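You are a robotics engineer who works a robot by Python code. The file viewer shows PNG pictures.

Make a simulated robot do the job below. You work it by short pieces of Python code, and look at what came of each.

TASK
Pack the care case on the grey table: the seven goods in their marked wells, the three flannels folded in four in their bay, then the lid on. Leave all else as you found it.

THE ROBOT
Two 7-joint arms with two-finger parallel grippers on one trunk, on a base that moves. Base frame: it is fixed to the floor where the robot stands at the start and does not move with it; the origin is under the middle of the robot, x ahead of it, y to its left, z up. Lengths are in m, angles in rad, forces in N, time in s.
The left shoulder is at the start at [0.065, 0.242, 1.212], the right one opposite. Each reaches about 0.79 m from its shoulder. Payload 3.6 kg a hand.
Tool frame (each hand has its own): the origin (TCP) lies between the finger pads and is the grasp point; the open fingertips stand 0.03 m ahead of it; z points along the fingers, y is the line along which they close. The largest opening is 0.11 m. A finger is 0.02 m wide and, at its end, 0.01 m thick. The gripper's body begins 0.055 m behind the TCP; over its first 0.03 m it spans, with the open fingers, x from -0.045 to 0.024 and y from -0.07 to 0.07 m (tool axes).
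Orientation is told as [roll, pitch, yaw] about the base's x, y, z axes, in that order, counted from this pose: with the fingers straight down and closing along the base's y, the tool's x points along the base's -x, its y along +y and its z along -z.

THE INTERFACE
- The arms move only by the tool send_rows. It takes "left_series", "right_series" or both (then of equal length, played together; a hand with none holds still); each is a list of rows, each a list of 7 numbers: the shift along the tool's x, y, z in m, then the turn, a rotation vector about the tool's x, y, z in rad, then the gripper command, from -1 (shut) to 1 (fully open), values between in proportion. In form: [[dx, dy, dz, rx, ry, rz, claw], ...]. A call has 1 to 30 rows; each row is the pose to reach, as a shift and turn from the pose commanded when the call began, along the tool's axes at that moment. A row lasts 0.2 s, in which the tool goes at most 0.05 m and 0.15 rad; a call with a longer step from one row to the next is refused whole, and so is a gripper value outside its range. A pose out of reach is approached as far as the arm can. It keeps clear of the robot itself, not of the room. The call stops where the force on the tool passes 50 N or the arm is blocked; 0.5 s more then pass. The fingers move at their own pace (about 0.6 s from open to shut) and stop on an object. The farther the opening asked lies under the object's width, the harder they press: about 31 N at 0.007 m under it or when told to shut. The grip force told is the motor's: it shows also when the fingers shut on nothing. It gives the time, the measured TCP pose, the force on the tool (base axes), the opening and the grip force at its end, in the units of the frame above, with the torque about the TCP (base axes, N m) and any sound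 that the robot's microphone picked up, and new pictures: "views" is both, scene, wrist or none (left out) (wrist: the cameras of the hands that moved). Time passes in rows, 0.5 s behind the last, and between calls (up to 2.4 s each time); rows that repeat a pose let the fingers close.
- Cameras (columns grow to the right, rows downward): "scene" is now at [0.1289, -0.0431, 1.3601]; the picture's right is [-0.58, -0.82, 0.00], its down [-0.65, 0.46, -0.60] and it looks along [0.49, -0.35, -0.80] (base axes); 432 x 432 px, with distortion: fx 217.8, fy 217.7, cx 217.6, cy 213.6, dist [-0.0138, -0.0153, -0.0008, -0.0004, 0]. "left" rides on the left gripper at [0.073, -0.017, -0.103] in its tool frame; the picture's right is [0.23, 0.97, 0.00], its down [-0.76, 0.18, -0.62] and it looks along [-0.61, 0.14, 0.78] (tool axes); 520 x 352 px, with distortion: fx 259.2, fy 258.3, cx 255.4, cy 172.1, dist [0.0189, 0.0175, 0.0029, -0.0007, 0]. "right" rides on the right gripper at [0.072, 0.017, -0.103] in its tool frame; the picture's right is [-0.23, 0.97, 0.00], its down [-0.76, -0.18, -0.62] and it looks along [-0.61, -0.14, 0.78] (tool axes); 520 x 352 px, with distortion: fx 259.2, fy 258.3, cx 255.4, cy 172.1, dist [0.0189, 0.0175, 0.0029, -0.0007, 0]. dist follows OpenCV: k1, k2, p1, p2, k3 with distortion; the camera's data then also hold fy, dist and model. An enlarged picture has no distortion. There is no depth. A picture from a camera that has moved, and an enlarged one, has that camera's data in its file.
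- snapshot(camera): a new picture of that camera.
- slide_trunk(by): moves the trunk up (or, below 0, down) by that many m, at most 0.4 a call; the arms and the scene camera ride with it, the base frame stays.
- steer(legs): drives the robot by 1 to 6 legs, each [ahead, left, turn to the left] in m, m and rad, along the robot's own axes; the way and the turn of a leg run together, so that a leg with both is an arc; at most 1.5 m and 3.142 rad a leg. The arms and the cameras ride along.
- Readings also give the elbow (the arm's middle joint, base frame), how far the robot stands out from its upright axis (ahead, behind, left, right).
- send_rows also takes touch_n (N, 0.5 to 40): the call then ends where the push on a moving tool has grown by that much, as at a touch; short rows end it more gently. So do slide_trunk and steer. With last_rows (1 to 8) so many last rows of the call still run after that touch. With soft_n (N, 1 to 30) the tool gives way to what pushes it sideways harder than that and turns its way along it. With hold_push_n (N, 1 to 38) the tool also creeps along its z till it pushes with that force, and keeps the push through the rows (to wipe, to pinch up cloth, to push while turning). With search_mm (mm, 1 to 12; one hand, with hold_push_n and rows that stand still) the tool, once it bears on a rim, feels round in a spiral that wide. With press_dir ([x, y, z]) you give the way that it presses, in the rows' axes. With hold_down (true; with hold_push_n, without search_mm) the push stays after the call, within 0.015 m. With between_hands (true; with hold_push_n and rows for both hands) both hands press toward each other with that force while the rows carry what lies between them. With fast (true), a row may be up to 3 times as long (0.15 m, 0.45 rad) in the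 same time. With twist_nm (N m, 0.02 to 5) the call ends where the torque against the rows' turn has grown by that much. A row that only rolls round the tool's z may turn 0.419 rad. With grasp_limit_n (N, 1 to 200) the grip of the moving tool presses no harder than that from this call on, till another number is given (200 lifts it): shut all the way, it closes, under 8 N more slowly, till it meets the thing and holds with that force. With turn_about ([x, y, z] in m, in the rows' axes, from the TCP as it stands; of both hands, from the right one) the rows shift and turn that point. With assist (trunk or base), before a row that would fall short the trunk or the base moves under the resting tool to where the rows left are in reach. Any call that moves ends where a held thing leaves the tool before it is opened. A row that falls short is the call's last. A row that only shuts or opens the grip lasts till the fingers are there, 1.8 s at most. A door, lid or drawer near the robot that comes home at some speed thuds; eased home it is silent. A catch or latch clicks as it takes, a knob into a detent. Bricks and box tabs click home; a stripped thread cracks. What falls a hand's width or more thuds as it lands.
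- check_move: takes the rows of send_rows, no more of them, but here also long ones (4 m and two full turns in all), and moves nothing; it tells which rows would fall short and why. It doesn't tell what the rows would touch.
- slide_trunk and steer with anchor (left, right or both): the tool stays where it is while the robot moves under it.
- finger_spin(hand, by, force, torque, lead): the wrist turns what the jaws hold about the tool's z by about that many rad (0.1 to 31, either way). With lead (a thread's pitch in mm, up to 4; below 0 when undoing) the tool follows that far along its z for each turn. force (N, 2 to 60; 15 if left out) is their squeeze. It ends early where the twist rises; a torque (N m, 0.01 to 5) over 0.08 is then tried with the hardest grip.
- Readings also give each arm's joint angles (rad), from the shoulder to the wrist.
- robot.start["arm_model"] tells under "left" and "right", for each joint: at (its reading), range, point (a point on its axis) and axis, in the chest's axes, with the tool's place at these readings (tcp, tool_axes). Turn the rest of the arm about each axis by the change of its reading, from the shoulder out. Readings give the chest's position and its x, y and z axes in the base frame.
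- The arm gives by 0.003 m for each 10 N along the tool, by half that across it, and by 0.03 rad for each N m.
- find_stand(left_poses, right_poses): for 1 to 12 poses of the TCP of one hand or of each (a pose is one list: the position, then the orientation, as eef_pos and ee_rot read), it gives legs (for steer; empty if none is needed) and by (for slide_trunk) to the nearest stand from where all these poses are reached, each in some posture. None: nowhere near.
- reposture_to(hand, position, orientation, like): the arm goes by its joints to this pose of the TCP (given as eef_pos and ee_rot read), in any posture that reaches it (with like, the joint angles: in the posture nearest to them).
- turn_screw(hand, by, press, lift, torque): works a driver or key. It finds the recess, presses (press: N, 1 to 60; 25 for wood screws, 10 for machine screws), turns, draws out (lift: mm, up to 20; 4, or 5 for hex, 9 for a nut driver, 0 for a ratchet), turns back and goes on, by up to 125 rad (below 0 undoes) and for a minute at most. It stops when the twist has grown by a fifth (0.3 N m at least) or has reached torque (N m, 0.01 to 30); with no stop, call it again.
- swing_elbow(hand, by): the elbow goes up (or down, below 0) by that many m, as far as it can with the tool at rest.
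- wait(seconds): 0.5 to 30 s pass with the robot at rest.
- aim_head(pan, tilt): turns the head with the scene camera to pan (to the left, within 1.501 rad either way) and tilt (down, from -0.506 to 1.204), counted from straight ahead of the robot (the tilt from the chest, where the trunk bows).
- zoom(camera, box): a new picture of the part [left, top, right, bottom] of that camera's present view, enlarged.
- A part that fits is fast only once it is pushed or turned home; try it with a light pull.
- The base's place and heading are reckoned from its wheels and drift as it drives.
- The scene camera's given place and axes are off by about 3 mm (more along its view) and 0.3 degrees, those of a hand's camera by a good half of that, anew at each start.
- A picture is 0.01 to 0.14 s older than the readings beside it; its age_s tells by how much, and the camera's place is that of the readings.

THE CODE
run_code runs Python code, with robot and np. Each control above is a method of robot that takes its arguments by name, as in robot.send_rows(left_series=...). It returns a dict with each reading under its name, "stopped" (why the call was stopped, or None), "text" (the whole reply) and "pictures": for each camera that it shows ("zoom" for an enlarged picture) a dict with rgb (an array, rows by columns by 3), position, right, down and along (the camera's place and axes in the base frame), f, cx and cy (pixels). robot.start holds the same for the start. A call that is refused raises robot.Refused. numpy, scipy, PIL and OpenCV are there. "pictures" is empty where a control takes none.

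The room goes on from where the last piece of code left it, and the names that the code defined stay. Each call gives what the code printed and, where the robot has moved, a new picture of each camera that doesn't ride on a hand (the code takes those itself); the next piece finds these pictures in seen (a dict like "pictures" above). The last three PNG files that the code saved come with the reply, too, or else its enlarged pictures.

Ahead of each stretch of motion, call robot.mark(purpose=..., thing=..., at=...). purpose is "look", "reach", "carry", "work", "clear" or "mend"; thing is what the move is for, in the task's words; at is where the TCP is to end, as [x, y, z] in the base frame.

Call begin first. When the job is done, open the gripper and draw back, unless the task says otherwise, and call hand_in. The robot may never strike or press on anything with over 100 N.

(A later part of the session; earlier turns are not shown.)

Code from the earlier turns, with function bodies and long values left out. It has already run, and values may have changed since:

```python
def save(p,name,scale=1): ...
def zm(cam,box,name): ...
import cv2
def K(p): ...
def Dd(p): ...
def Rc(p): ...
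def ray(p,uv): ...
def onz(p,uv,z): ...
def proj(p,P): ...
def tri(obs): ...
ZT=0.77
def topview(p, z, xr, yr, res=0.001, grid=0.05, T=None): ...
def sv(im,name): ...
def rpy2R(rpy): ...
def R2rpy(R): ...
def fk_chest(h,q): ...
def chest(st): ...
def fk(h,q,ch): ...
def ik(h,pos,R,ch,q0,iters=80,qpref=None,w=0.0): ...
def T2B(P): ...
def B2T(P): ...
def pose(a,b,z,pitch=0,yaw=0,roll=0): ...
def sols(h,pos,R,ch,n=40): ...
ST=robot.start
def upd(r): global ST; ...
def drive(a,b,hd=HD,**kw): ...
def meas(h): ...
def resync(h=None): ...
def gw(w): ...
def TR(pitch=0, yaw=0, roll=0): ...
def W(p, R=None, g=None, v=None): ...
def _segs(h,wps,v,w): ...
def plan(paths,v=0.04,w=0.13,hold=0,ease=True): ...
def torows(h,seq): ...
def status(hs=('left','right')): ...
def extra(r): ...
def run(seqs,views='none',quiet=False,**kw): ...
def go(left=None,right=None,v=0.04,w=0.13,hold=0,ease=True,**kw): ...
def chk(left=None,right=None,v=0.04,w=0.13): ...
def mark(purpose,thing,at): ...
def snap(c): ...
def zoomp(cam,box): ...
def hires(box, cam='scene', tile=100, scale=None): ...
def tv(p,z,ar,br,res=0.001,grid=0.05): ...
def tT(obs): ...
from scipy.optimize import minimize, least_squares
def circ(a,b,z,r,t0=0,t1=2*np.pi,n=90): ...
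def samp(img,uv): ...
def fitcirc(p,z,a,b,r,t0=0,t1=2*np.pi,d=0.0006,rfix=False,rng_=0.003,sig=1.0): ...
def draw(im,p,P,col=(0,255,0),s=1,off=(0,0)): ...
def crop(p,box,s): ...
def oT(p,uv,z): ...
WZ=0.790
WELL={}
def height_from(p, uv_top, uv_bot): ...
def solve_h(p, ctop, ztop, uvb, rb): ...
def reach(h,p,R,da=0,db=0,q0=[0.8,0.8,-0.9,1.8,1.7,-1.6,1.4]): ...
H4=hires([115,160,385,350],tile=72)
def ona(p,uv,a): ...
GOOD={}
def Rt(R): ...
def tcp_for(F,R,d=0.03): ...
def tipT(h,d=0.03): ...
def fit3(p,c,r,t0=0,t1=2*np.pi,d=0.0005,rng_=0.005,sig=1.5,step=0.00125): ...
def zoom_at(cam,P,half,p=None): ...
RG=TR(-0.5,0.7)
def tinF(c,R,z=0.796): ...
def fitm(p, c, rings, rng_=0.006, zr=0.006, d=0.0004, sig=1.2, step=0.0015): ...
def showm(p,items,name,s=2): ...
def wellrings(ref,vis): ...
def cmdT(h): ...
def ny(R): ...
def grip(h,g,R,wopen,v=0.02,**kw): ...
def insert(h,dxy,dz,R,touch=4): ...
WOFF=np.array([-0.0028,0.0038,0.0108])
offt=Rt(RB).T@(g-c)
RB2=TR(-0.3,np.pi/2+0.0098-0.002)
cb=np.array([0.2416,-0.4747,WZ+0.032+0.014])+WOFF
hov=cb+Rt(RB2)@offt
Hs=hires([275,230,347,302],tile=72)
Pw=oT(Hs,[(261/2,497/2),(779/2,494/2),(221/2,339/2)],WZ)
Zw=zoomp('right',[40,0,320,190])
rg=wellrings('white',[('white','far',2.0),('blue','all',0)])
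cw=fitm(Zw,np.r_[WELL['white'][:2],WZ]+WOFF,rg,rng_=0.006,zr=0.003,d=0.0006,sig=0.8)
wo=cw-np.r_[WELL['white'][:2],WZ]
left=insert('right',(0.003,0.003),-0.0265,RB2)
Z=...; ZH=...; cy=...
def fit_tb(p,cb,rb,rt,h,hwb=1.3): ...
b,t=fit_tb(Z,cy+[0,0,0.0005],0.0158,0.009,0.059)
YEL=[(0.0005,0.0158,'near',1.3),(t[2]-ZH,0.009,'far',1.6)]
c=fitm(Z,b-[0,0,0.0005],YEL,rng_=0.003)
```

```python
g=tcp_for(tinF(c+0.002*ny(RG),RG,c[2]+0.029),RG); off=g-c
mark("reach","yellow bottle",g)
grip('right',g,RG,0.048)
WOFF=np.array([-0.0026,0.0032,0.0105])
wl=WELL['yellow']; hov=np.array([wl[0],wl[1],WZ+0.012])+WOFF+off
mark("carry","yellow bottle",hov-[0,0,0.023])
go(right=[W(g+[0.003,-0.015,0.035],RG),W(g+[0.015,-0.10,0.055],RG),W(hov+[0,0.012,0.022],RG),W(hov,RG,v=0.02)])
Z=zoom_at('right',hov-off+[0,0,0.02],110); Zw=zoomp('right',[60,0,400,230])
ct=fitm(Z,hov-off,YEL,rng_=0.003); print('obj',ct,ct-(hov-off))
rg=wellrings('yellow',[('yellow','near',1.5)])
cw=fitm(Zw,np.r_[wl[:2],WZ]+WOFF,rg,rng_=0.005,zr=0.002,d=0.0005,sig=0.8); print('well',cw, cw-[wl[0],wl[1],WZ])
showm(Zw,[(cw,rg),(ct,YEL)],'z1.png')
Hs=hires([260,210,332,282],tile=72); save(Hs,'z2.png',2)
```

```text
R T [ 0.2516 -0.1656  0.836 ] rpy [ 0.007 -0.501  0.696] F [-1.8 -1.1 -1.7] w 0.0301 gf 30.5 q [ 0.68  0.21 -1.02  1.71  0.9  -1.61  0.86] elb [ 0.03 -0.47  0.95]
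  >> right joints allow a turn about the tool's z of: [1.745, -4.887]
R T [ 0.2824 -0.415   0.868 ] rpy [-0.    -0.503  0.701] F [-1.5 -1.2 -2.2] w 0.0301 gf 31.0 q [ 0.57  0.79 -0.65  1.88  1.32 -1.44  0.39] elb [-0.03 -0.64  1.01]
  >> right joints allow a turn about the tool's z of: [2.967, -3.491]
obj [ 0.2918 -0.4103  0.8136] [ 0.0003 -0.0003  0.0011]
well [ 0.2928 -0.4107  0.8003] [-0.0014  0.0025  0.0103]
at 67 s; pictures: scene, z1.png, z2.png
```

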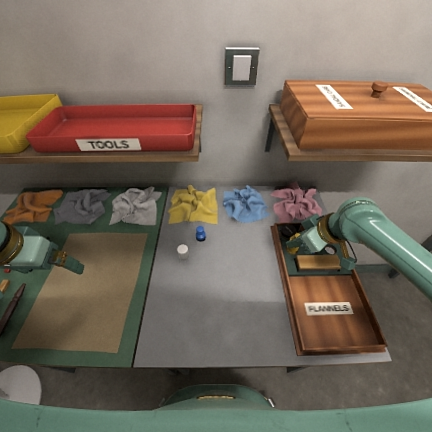

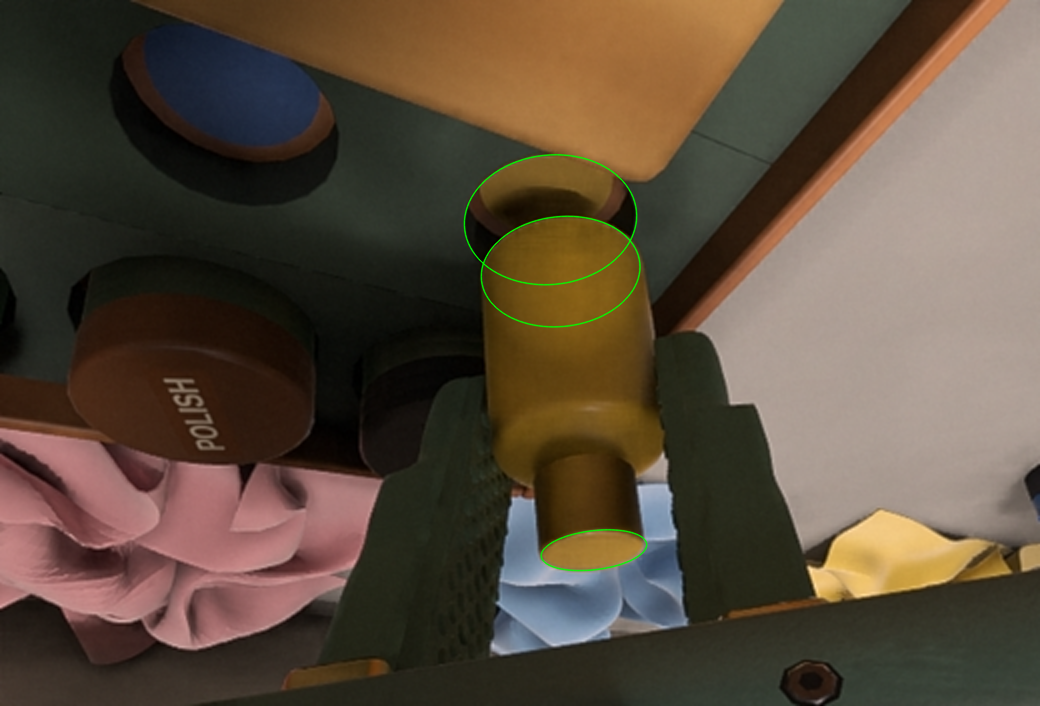

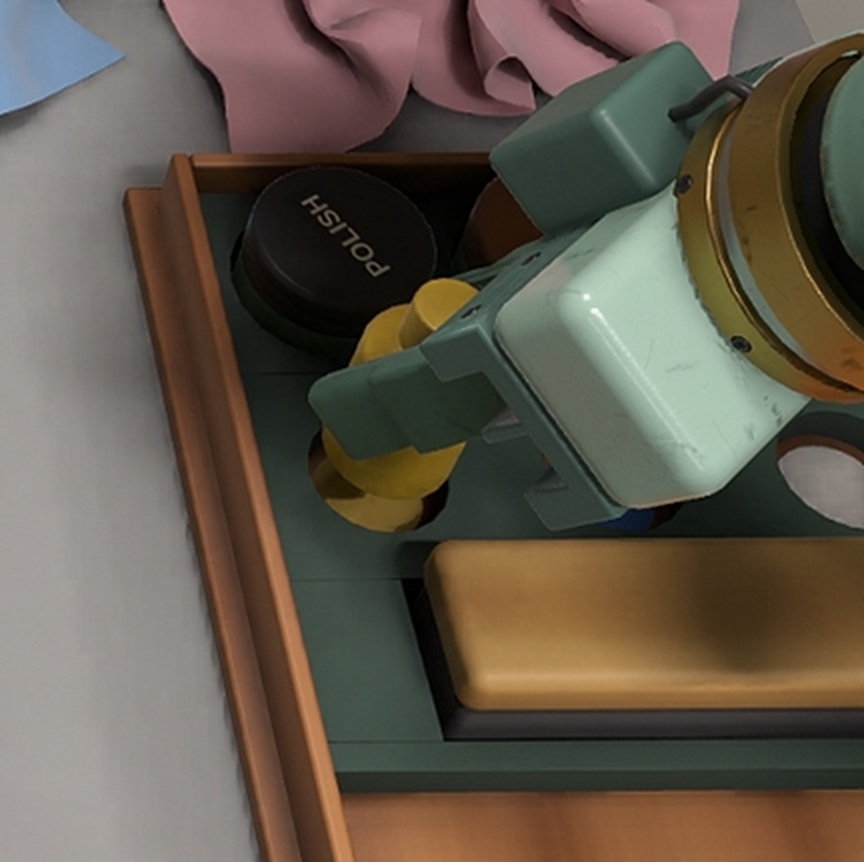

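```python
mark("carry","yellow bottle",hov-[0,0,0.024])
left=insert('right',(0.0008,-0.0003),-0.0238,RG)
if left<0.005:
    cur=cmdT('right')
    mark("clear","yellow bottle",cur+[0,0,0.045])
    go(right=[W(cur,RG,gw(0.039))],ease=False,quiet=True)
    ZH=0.780
    cy=np.r_[GOOD['blue'][:2]+[-0.002,-0.002],ZH]
    g=tcp_for(tinF(cy,RG,ZH+0.04),RG); pre=g+[0,0,0.025]
    mark("reach","blue dauber",g)
    go(right=[W(cur+[-0.003,-0.003,0.03],RG,gw(0.042),v=0.025),W(cur+[-0.003,0.01,0.055],RG,gw(0.05)),W(pre+[-0.015,-0.06,0.012],RG,gw(0.05)),W(pre,RG,gw(0.05))])
    Z=zoom_at('right',cy+[0,0,0.025],80)
    b,t=fit_tb(Z,cy+[0,0,0.0005],0.0158,0.012,0.05)
    BLU=[(0.0005,0.0158,'near',1.3),(t[2]-ZH,0.012,'far',1.5)]
    c=fitm(Z,b-[0,0,0.0005],BLU,rng_=0.003); print(c,c-cy)
    showm(Z,[(c,BLU+[(0.038,0.012)])],'z1.png')
```

```text
R T [ 0.2826 -0.4156  0.8439] rpy [ 0.002 -0.503  0.701] F [-0.4  0.3  0.8] w 0.0301 gf 30.9 q [ 0.52  0.76 -0.64  1.83  1.27 -1.39  0.33] elb [-0.03 -0.63  1.  ]
  >> right joints allow a turn about the tool's z of: [3.142, -3.491]
stopped None short by -0.0003
  >> right joints allow a turn about the tool's z of: [3.142, -3.491]
R T [ 0.3417 -0.1391  0.872 ] rpy [ 0.    -0.501  0.701] F [-0.3  0.1 -0.1] w 0.0499 gf 0.1 q [ 0.91  0.04 -0.95  1.34  0.99 -1.54  0.69] elb [ 0.09 -0.42  1.  ]
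  >> right joints allow a turn about the tool's z of: [2.094, -4.014]
bottom free [ 0.3466 -0.1344  0.785 ] on table [ 0.3499 -0.1324  0.7805] top free [ 0.3526 -0.1311  0.8267] top over bottom [ 0.3501 -0.1327  0.829 ] h 0.04853186809789378 rb 0.016295276948228073 rt 0.011718703452363845
[ 0.3492 -0.1329  0.7803] [ 0.0001 -0.0002  0.0003]
at 72 s; pictures: scene, z1.png
```

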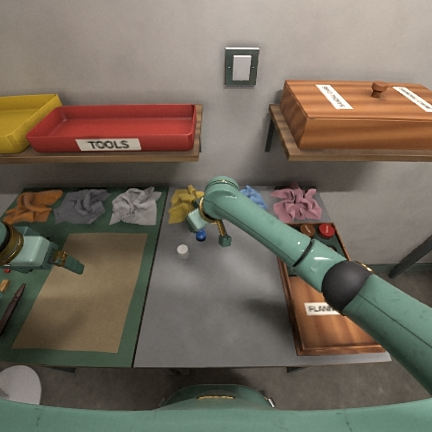

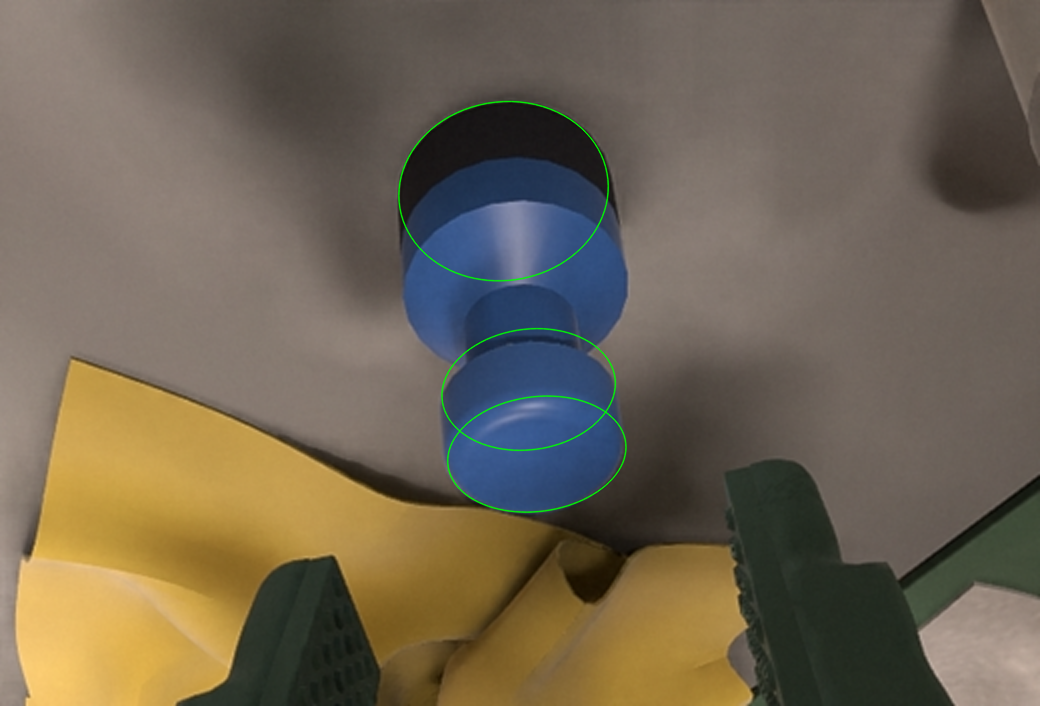

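```python
g=tcp_for(tinF(c+0.002*ny(RG),RG,c[2]+0.038),RG); off=g-c
mark("reach","blue dauber",g)
grip('right',g,RG,0.04)
WOFF=np.array([-0.002,0.004,0.0105])
wl=WELL['blue']; hov=np.array([wl[0],wl[1],WZ+0.012])+WOFF+off
mark("carry","blue dauber",hov-[0,0,0.023])
go(right=[W(g+[-0.01,-0.015,0.035],RG),W(g+[-0.05,-0.17,0.078],RG),W(hov+[-0.005,0.03,0.052],RG),W(hov+[0,0.002,0.028],RG,v=0.03),W(hov,RG,v=0.02)])
Z=zoom_at('right',hov-off+[0,0,0.02],110); Zw=zoomp('right',[60,0,400,230])
ct=fitm(Z,hov-off,BLU,rng_=0.003); print('obj',ct,ct-(hov-off))
rg=wellrings('blue',[('blue','near',1.5),('white','far',1.3)])
cw=fitm(Zw,np.r_[wl[:2],WZ]+WOFF,rg,rng_=0.004,zr=0.002,d=0.0005,sig=0.8); print('well',cw, cw-[wl[0],wl[1],WZ])
showm(Zw,[(cw,rg),(ct,BLU)],'z1.png')
Hs=hires([275,210,347,282],tile=72); save(Hs,'z2.png',2)
```

```text
R T [ 0.34   -0.1379  0.8453] rpy [ 0.002 -0.501  0.699] F [0.2 0.2 0.4] w 0.0224 gf 30.6 q [ 0.88  0.04 -0.97  1.29  0.94 -1.46  0.64] elb [ 0.08 -0.41  0.99]
  >> right joints allow a turn about the tool's z of: [2.094, -4.014]
R T [ 0.284  -0.4752  0.8766] rpy [ 0.    -0.501  0.701] F [-0.1  0.1  0.2] w 0.0224 gf 30.4 q [ 0.49  0.87 -0.49  1.84  1.44 -1.44  0.23] elb [-0.05 -0.66  1.02]
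  >> right joints allow a turn about the tool's z of: [2.793, -3.142]
obj [ 0.2859 -0.4768  0.8176] [-0.0069 -0.0066  0.0051]
well [ 0.2937 -0.4703  0.7988] [-0.0011  0.004   0.0088]
at 76 s; pictures: scene, z1.png, z2.png
```

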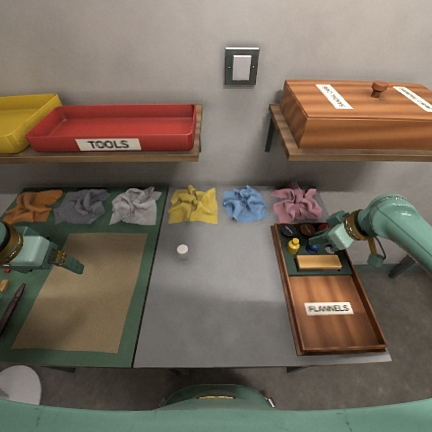

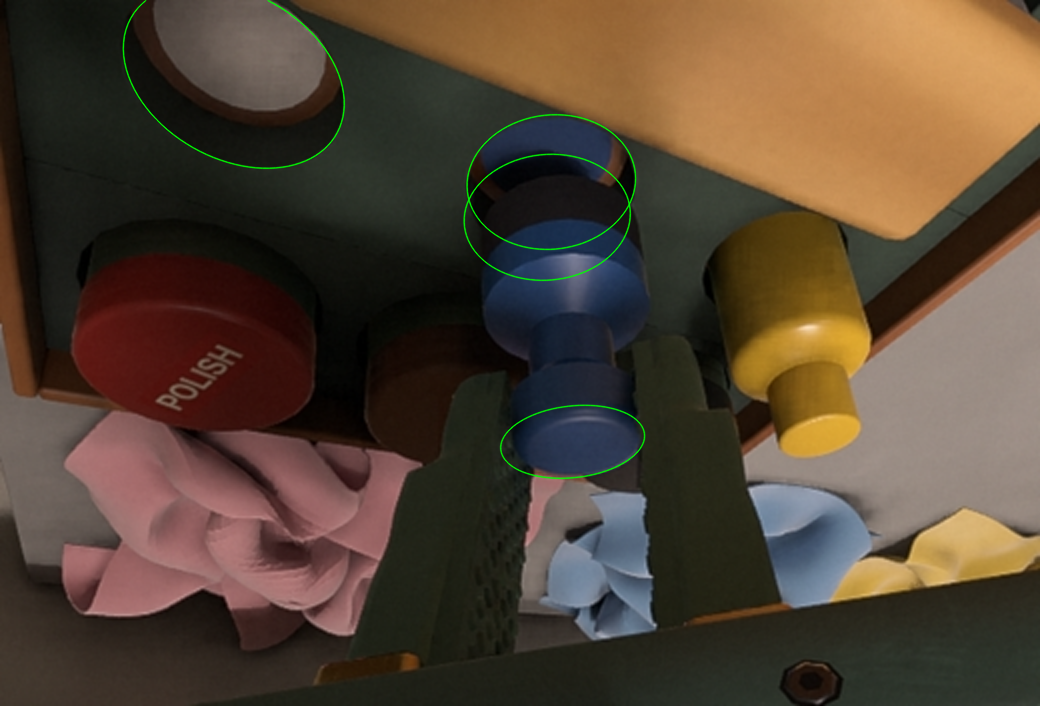

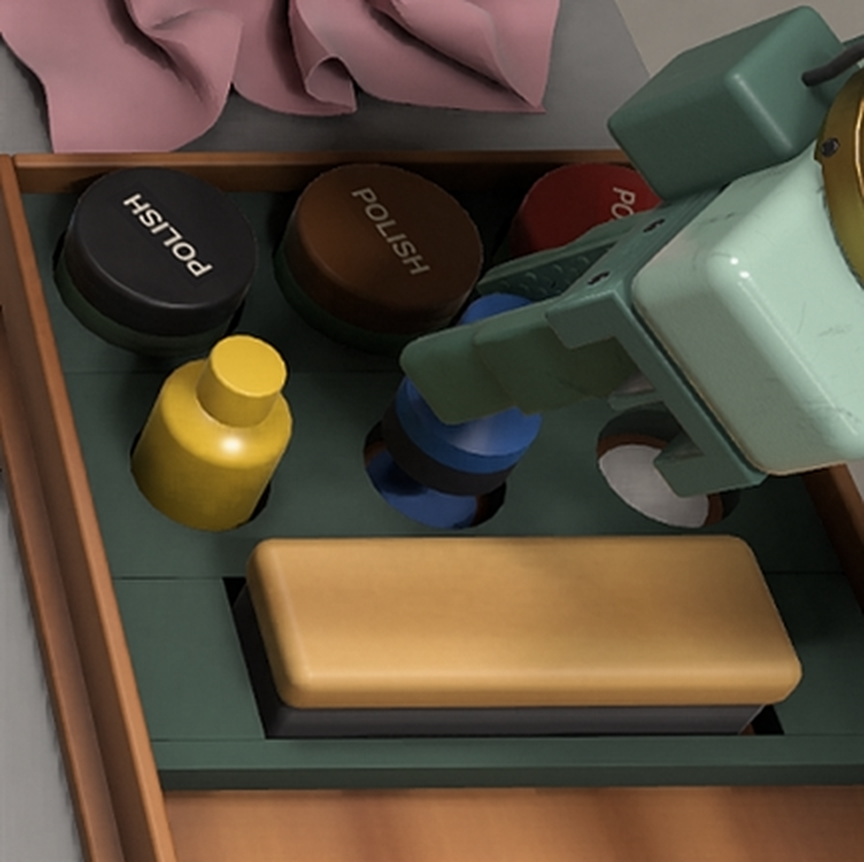

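```python
ct=B2T(meas('right')[0])-off
BLU2=[(0.0115,0.016,'near',1.2),(0.0485,0.012,'far',1.0)]
showm(Zw,[(ct,BLU+BLU2)],'z1.png')
h=ct[2]-0.7998
P=oT(Hs,[(383/2,436/2),(398/2,466/2),(430/2,488/2),(462/2,496/2),(495/2,488/2)],WZ+h)
res=least_squares(lambda x:np.linalg.norm(P[:,:2]-x,axis=1)-0.016,wl[:2]); print(ct,h,res.x-wl[:2],res.fun, (ct-cw)[:2])
```

```text
[ 0.2925 -0.4707  0.8123] 0.012472523143288727 [0.0003 0.0006] [-0.0001  0.0001 -0.0001  0.     -0.    ] [-0.0012 -0.0004]
at 76 s; pictures: z1.png
```

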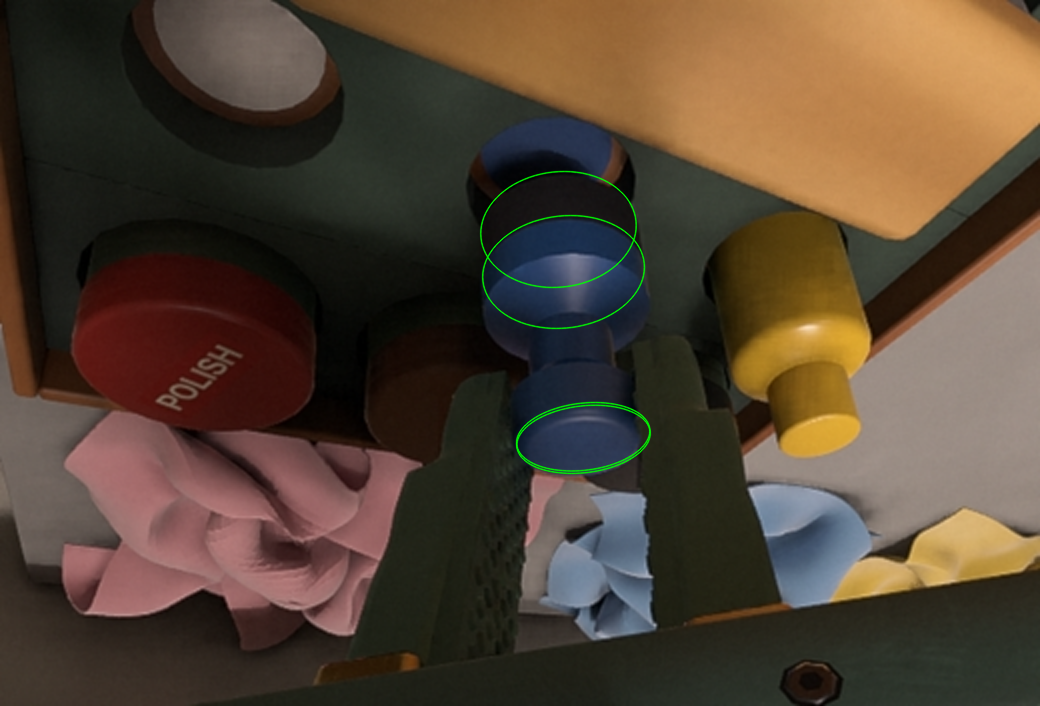

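```python
mark("carry","blue dauber",hov-[0,0,0.023])
left=insert('right',(0.0003,0.0),-0.0232,RG)
if left<0.005:
    cur=cmdT('right')
    mark("clear","blue dauber",cur+[0,0,0.045])
    go(right=[W(cur,RG,gw(0.032))],ease=False,quiet=True)
    ZH=0.780
    cy=np.r_[GOOD['white'][:2]+[-0.001,-0.003],ZH]
    g=tcp_for(tinF(cy,RG,ZH+0.03),RG); pre=g+[0,0,0.028]
    mark("reach","white stick",g)
    go(right=[W(cur+[-0.003,-0.003,0.03],RG,gw(0.036),v=0.025),W(cur+[-0.003,0.03,0.05],RG,gw(0.05)),W(pre+[0,-0.05,0.015],RG,gw(0.054)),W(pre,RG,gw(0.054))])
    Z=zoom_at('right',cy+[0,0,0.022],80)
    b,t=fit_tb(Z,cy+[0,0,0.0005],0.0158,0.016,0.042)
    WHI=[(0.0005,0.0158,'near',1.3),(t[2]-ZH,0.016,'far',1.4)]
    c=fitm(Z,b-[0,0,0.0005],WHI,rng_=0.003); print(c,c-cy)
    showm(Z,[(c,WHI)],'z1.png')
```

```text
R T [ 0.2838 -0.4753  0.8534] rpy [-0.002 -0.501  0.701] F [0.  0.4 0.9] w 0.0224 gf 31.3 q [ 0.46  0.85 -0.5   1.8   1.39 -1.38  0.17] elb [-0.05 -0.65  1.01]
  >> right joints allow a turn about the tool's z of: [2.967, -3.142]
stopped None short by 0.0000
  >> right joints allow a turn about the tool's z of: [2.967, -3.142]
R T [ 0.2741 -0.0908  0.8655] rpy [-0.002 -0.497  0.698] F [-0.  -0.1  0. ] w 0.0534 gf 0.0 q [ 0.79 -0.03 -1.02  1.49  0.88 -1.67  0.89] elb [ 0.06 -0.39  0.98]
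  >> right joints allow a turn about the tool's z of: [1.222, -4.712]
bottom free [ 0.282  -0.0846  0.7812] on table [ 0.2826 -0.0842  0.7805] top free [ 0.283  -0.0843  0.8212] top over bottom [ 0.2827 -0.0845  0.8214] h 0.04092839218532218 rb 0.015882731583107847 rt 0.015962459422253595
[ 0.2825 -0.0845  0.7801] [0.0011 0.0002 0.0001]
at 81 s; pictures: scene, z1.png
```

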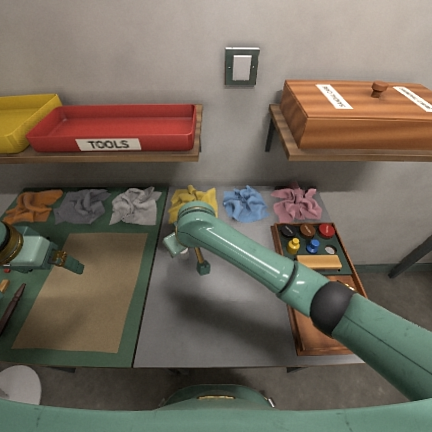

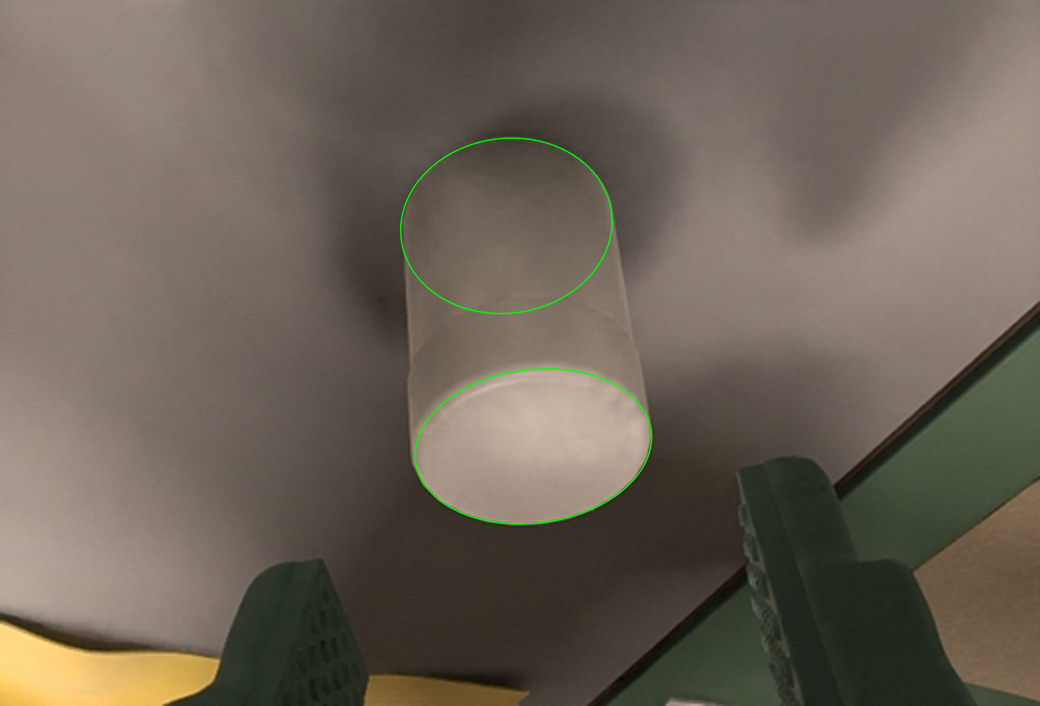

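```python
g=tcp_for(tinF(c+0.002*ny(RG),RG,c[2]+0.031),RG); off=g-c
mark("reach","white stick",g)
grip('right',g,RG,0.048)
WOFF=np.array([-0.0016,0.0048,0.0102])
wl=WELL['white']; hov=np.array([wl[0],wl[1],WZ+0.012])+WOFF+off
mark("carry","white stick",hov-[0,0,0.023])
go(right=[W(g+[0,-0.02,0.03],RG),W(g+[0.003,-0.22,0.078],RG),W(hov+[-0.003,0.03,0.048],RG),W(hov+[0,0.002,0.026],RG,v=0.03),W(hov,RG,v=0.02)])
Z=zoom_at('right',hov-off+[0,0,0.02],110); Zw=zoomp('right',[120,0,400,190])
ct=fitm(Z,hov-off,WHI,rng_=0.0015,zr=0.001); print('obj',ct,ct-(hov-off))
rg=wellrings('white',[('white','near',1.7)])
cw=fitm(Zw,np.r_[wl[:2],WZ]+WOFF,rg,rng_=0.004,zr=0.002,d=0.0005,sig=0.8); print('well',cw, cw-[wl[0],wl[1],WZ])
showm(Zw,[(cw,rg),(ct,WHI)],'z1.png')
Hs=hires([285,210,357,282],tile=72); save(Hs,'z2.png',2)
```

```text
R T [ 0.2739 -0.089   0.838 ] rpy [ 0.005 -0.499  0.696] F [-0.2  0.1  0. ] w 0.0301 gf 30.7 q [ 0.77 -0.03 -1.04  1.42  0.83 -1.56  0.84] elb [ 0.05 -0.39  0.97]
  >> right joints allow a turn about the tool's z of: [1.222, -4.712]
R T [ 0.2849 -0.535   0.8692] rpy [-0.005 -0.503  0.703] F [-0.1 -0.1 -0.4] w 0.0301 gf 31.2 q [ 0.41  0.92 -0.36  1.74  1.53 -1.4   0.02] elb [-0.06 -0.67  1.03]
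  >> right joints allow a turn about the tool's z of: [2.967, -2.967]
obj [ 0.2935 -0.5312  0.8129] [-0.0005 -0.0008  0.0007]
well [ 0.2935 -0.5308  0.8006] [-0.002   0.0044  0.0106]
at 86 s; pictures: scene, z1.png, z2.png
```

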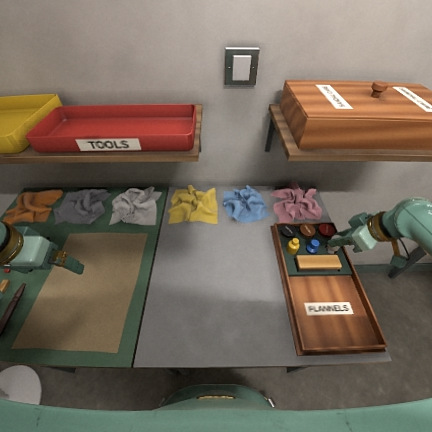

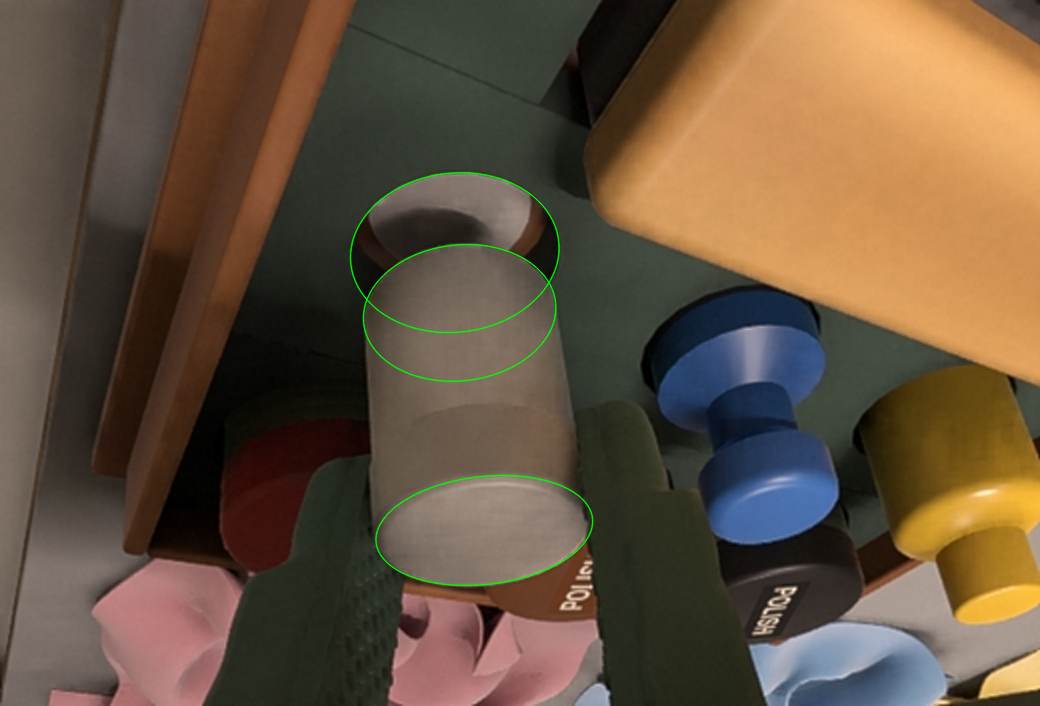

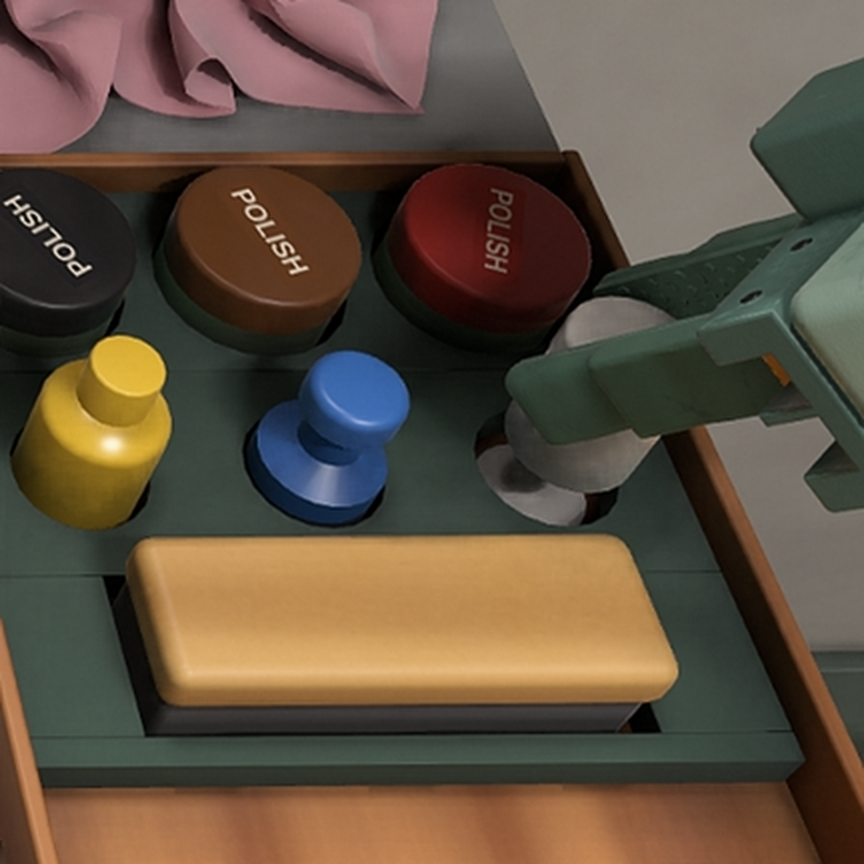

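```python
mark("carry","white stick",hov-[0,0,0.023])
left=insert('right',(0.0,0.0003),-0.0232,RG)
if left<0.005:
    cur=cmdT('right')
    mark("clear","white stick",cur+[-0.02,0,0.06])
    go(right=[W(cur,RG,gw(0.039))],ease=False,quiet=True)
    go(right=[W(cur+[-0.003,-0.003,0.028],RG,gw(0.042),v=0.025),W(cur+[-0.02,0.0,0.06],RG,gw(0.05))])
HF=hires([160,170,335,245],tile=72); save(HF,'hf.png',1.5)
sv(tv(HF,ZT+0.002,(0.37,0.66),(-0.61,0.03),0.0004,0.05),'t.png')
save(snap('right'),'r.png',2)
```

```text
R T [ 0.2846 -0.5353  0.8454] rpy [-0.005 -0.503  0.703] F [-0.1  0.1 -0.5] w 0.0301 gf 31.1 q [ 0.38  0.89 -0.37  1.69  1.49 -1.35 -0.04] elb [-0.07 -0.66  1.02]
  >> right joints allow a turn about the tool's z of: [2.967, -2.967]
stopped None short by -0.0006
  >> right joints allow a turn about the tool's z of: [2.967, -2.967]
R T [ 0.2645 -0.5352  0.9055] rpy [ 0.    -0.501  0.698] F [-0.2  0.2 -0.3] w 0.0506 gf 0.0 q [ 0.38  1.04 -0.34  1.87  1.61 -1.42  0.12] elb [-0.08 -0.69  1.05]
  >> right joints allow a turn about the tool's z of: [2.793, -3.142]
at 90 s; pictures: scene, hf.png, t.png, r.png
```

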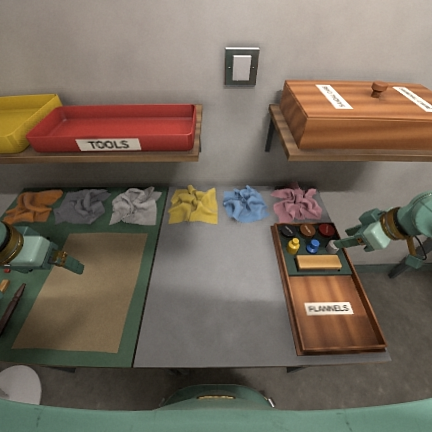

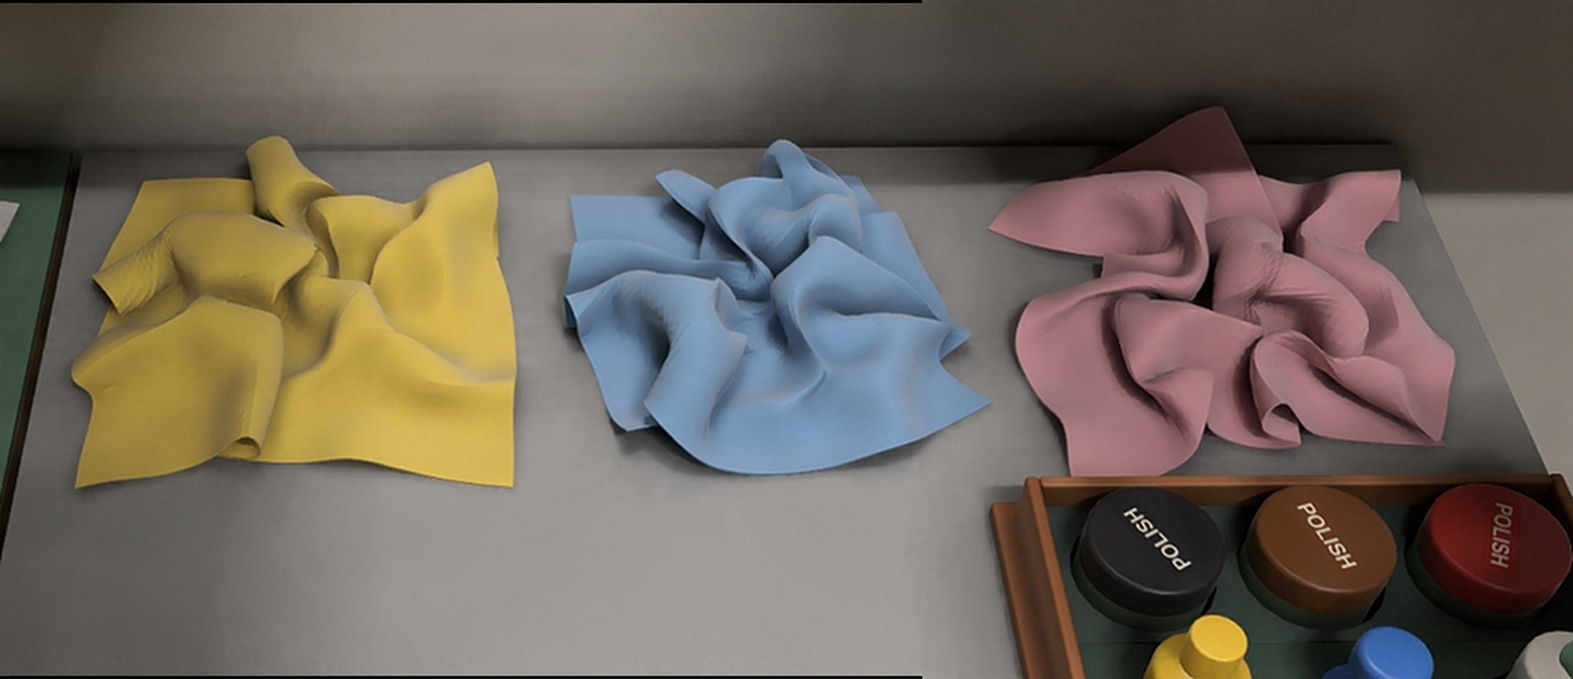

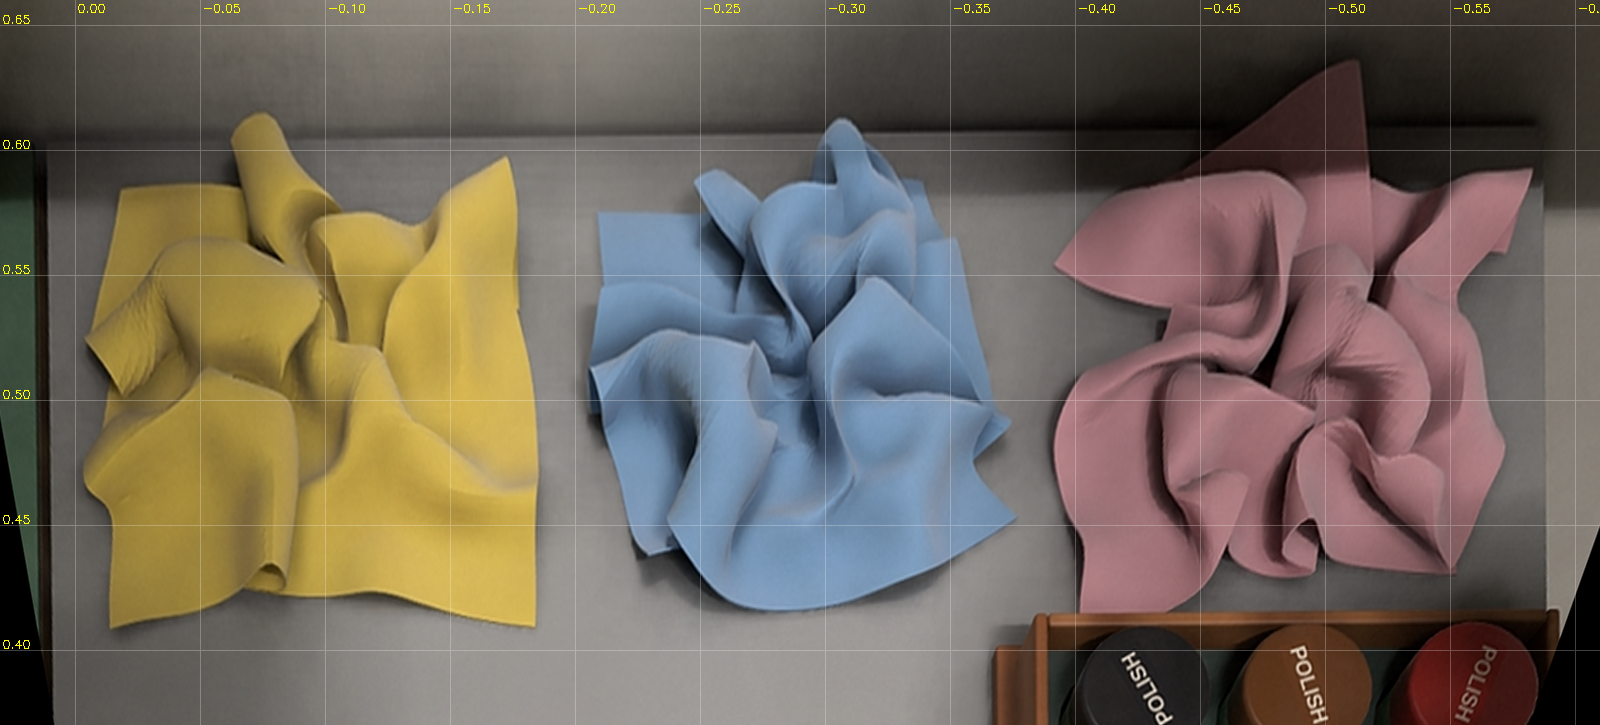

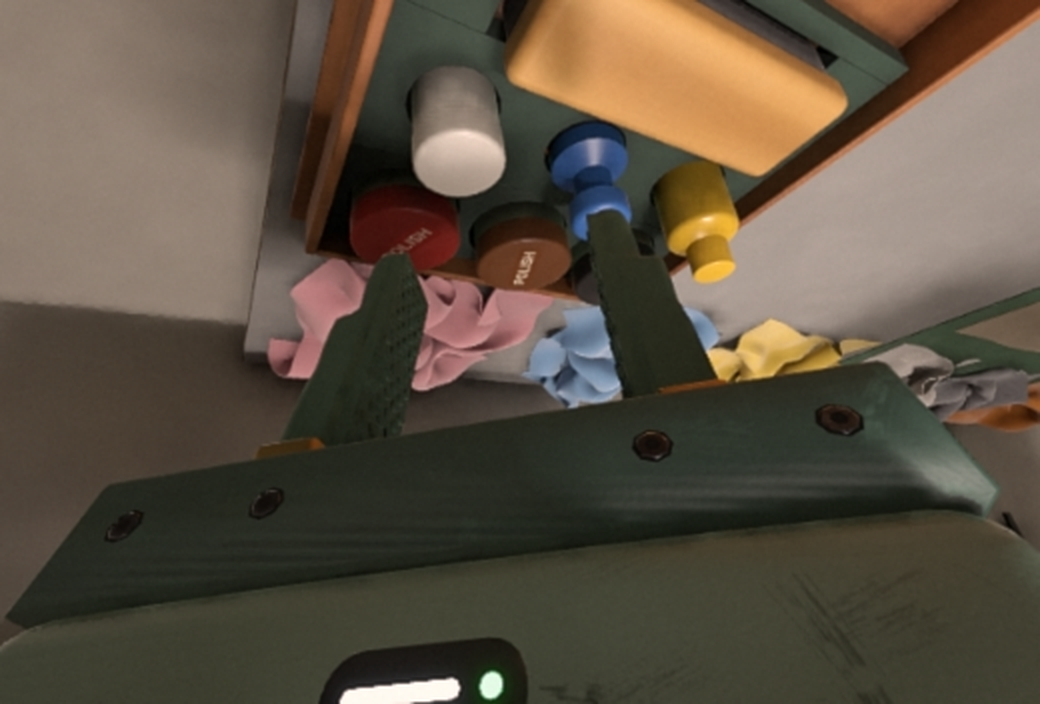

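```python
KOFF=np.array([0.01,0,0.03])
def tcpK(Kp,R): return np.array(Kp,float)-Rt(R)@KOFF
def curK(h):
    p,R=meas(h); return B2T(p+R@KOFF)
def WK(Kp,R,g=None,v=None): return W(tcpK(Kp,R),R,g,v)
RL=TR(-0.45,-0.65); RR=TR(-0.45,0.65)
ZH=0.780
KL=np.array([0.409+0.018,-0.014-0.020,ZH]); KR=np.array([0.409+0.018,-0.186+0.020,ZH])
pl=[WK([0.30,0.04,0.85],TR(-0.4,-0.5),gw(0.06)),WK(KL+[-0.01,0.008,0.028],RL,gw(0.04))]
pr=[WK([0.31,-0.32,0.88],TR(-0.45,0.65),gw(0.045)),WK(KR+[-0.01,-0.008,0.028],RR,gw(0.04))]
chk(left=pl+[WK(KL,RL)],right=pr+[WK(KR,RR)])
for h,Kp,R in (('left',KL,RL),('right',KR,RR)): reach(h,tcpK(Kp,R),R)
```

```text
CHECK 13 rows: every row is in reach
left [ 0.4238 -0.0316  0.8114] err 0.0000 [ 1.04  0.36 -1.06  1.    1.31 -1.16  0.17] elb [0.1  0.14 1.04] wr [0.36 0.02 0.98]
right [ 0.4238 -0.1684  0.8114] err 0.0000 [ 1.17 -0.1  -1.23  0.58  1.23 -1.04  0.29] elb [ 0.13 -0.37  1.06] wr [ 0.36 -0.22  0.98]
at 90 s; pictures: scene
```

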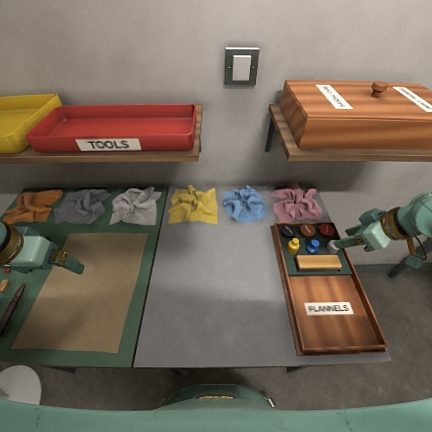

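```python
mark("reach","yellow flannel's near corners",tcpK(KR,RR))
go(left=pl,right=pr)
L=snap('left'); R_=snap('right')
sv(np.hstack([cv2.resize(L['rgb'],None,fx=1.5,fy=1.5),cv2.resize(R_['rgb'],None,fx=1.5,fy=1.5)]),'lr.png')
ZL=zoom_at('left',KL,90); ZR=zoom_at('right',KR,90)
sv(np.hstack([tv(ZL,ZH,(0.37,0.49),(-0.08,0.04),0.0002,0.01),tv(ZR,ZH,(0.37,0.49),(-0.24,-0.12),0.0002,0.01)]),'t.png')
```

```text
L T [ 0.4131 -0.0252  0.8391] rpy [-0.    -0.447 -0.653] F [0.  0.1 0.1] w 0.039 gf 0.0 q [ 1.13  0.47 -1.23  1.17  1.41 -1.16  0.3 ] elb [0.1  0.17 1.06]
R T [ 0.4131 -0.1767  0.8396] rpy [ 0.001 -0.452  0.65 ] F [-0.2  0.1 -0.1] w 0.0416 gf 0.0 q [ 1.02 -0.05 -0.86  0.88  0.98 -1.33  0.38] elb [ 0.11 -0.39  1.03]
  >> left joints allow a turn about the tool's z of: [3.316, -2.793]
  >> right joints allow a turn about the tool's z of: [2.967, -3.491]
at 93 s; pictures: scene, lr.png, t.png
```

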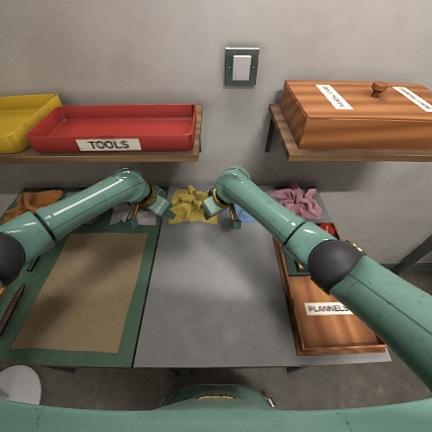

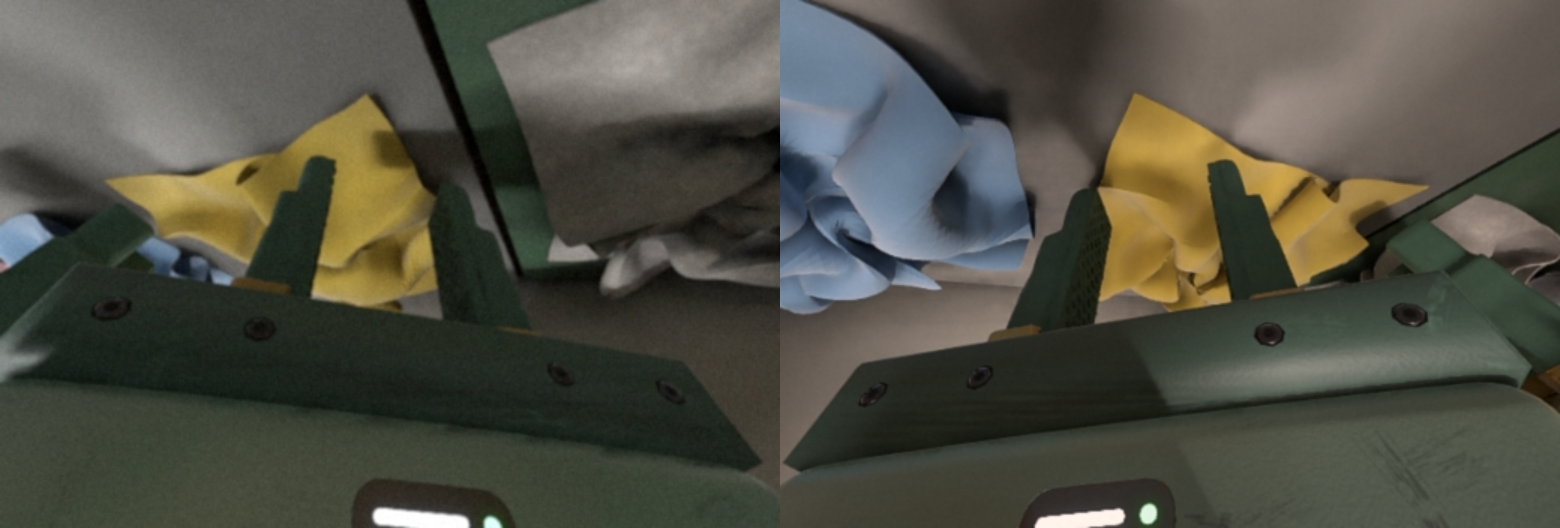

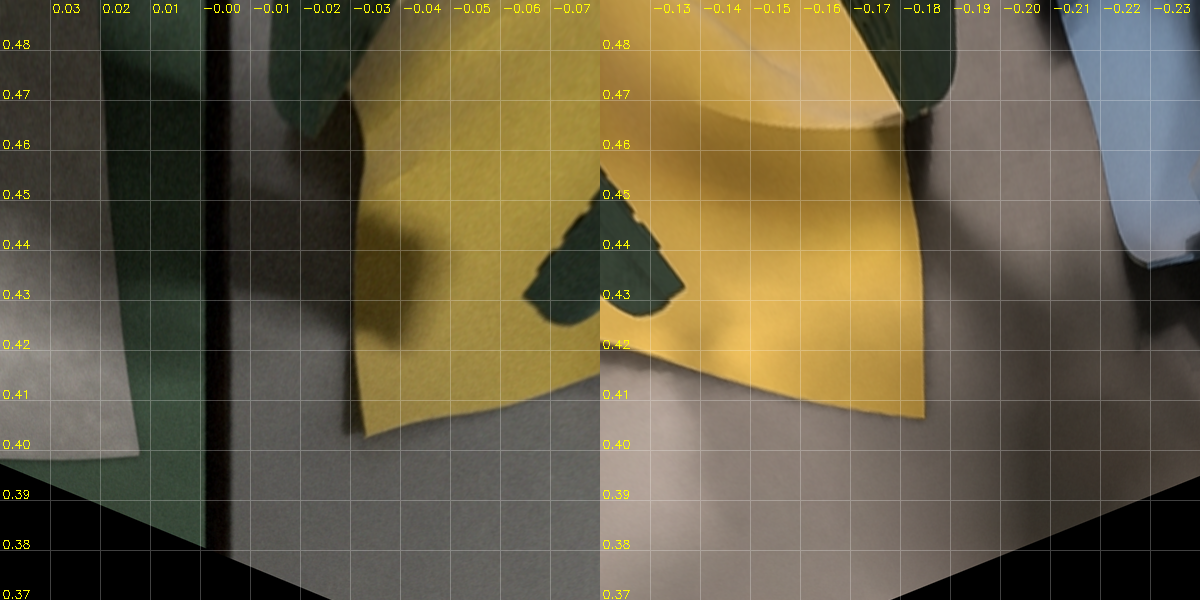

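```python
Ps=oT(H4,[(251,390),(327,384),(614,384)],ZT+0.001); print(Ps)
uvL=np.array([(487,43),(366,95),(105,180)])/1.5-1/6
def offs(p,Ps,uv):
    res=least_squares(lambda d:(proj(p,T2B(Ps+d))-uv).ravel(),[0,0,0.005]); return res.x,res.fun
print(offs(L,Ps,uvL))
uvR=np.array([(1429-780,185),(1135-780,93)])/1.5-1/6
print(offs(R_,Ps[1:],uvR))
p,R=meas('left'); w=ST['left_width']
for y in (-w/2,w/2): print(proj(L,p+R@np.array([0.01,y,0.03]))*1.5)
Hs=hires([140,175,240,235],tile=72)
im=cv2.resize(Hs['rgb'],None,fx=2,fy=2,interpolation=cv2.INTER_CUBIC)
for h in ('left','right'):
    p,R=meas(h); w=ST[h+'_width']
    for s in (-1,1):
        draw(im,Hs,p+np.array([[0.01,s*w/2,0],[0.01,s*w/2,0.03],[-0.01,s*w/2,0.03],[-0.01,s*w/2,0]])@R.T,(255,0,0),2)
sv(im,'z1.png')
```

```text
[[ 0.4058  0.0298  0.771 ]
 [ 0.4104 -0.0143  0.771 ]
 [ 0.4107 -0.1843  0.771 ]]
(array([-0.0056, -0.0184,  0.0071]), array([-1.8673, -0.164 ,  2.9093, -0.4987, -0.9871,  1.0035]))
(array([-0.0082, -0.0025,  0.0152]), array([ 0.3823, -1.3134, -0.2681,  0.8723]))
[334.7329 159.5131]
[438.067  181.6384]
at 93 s; pictures: z1.png
```

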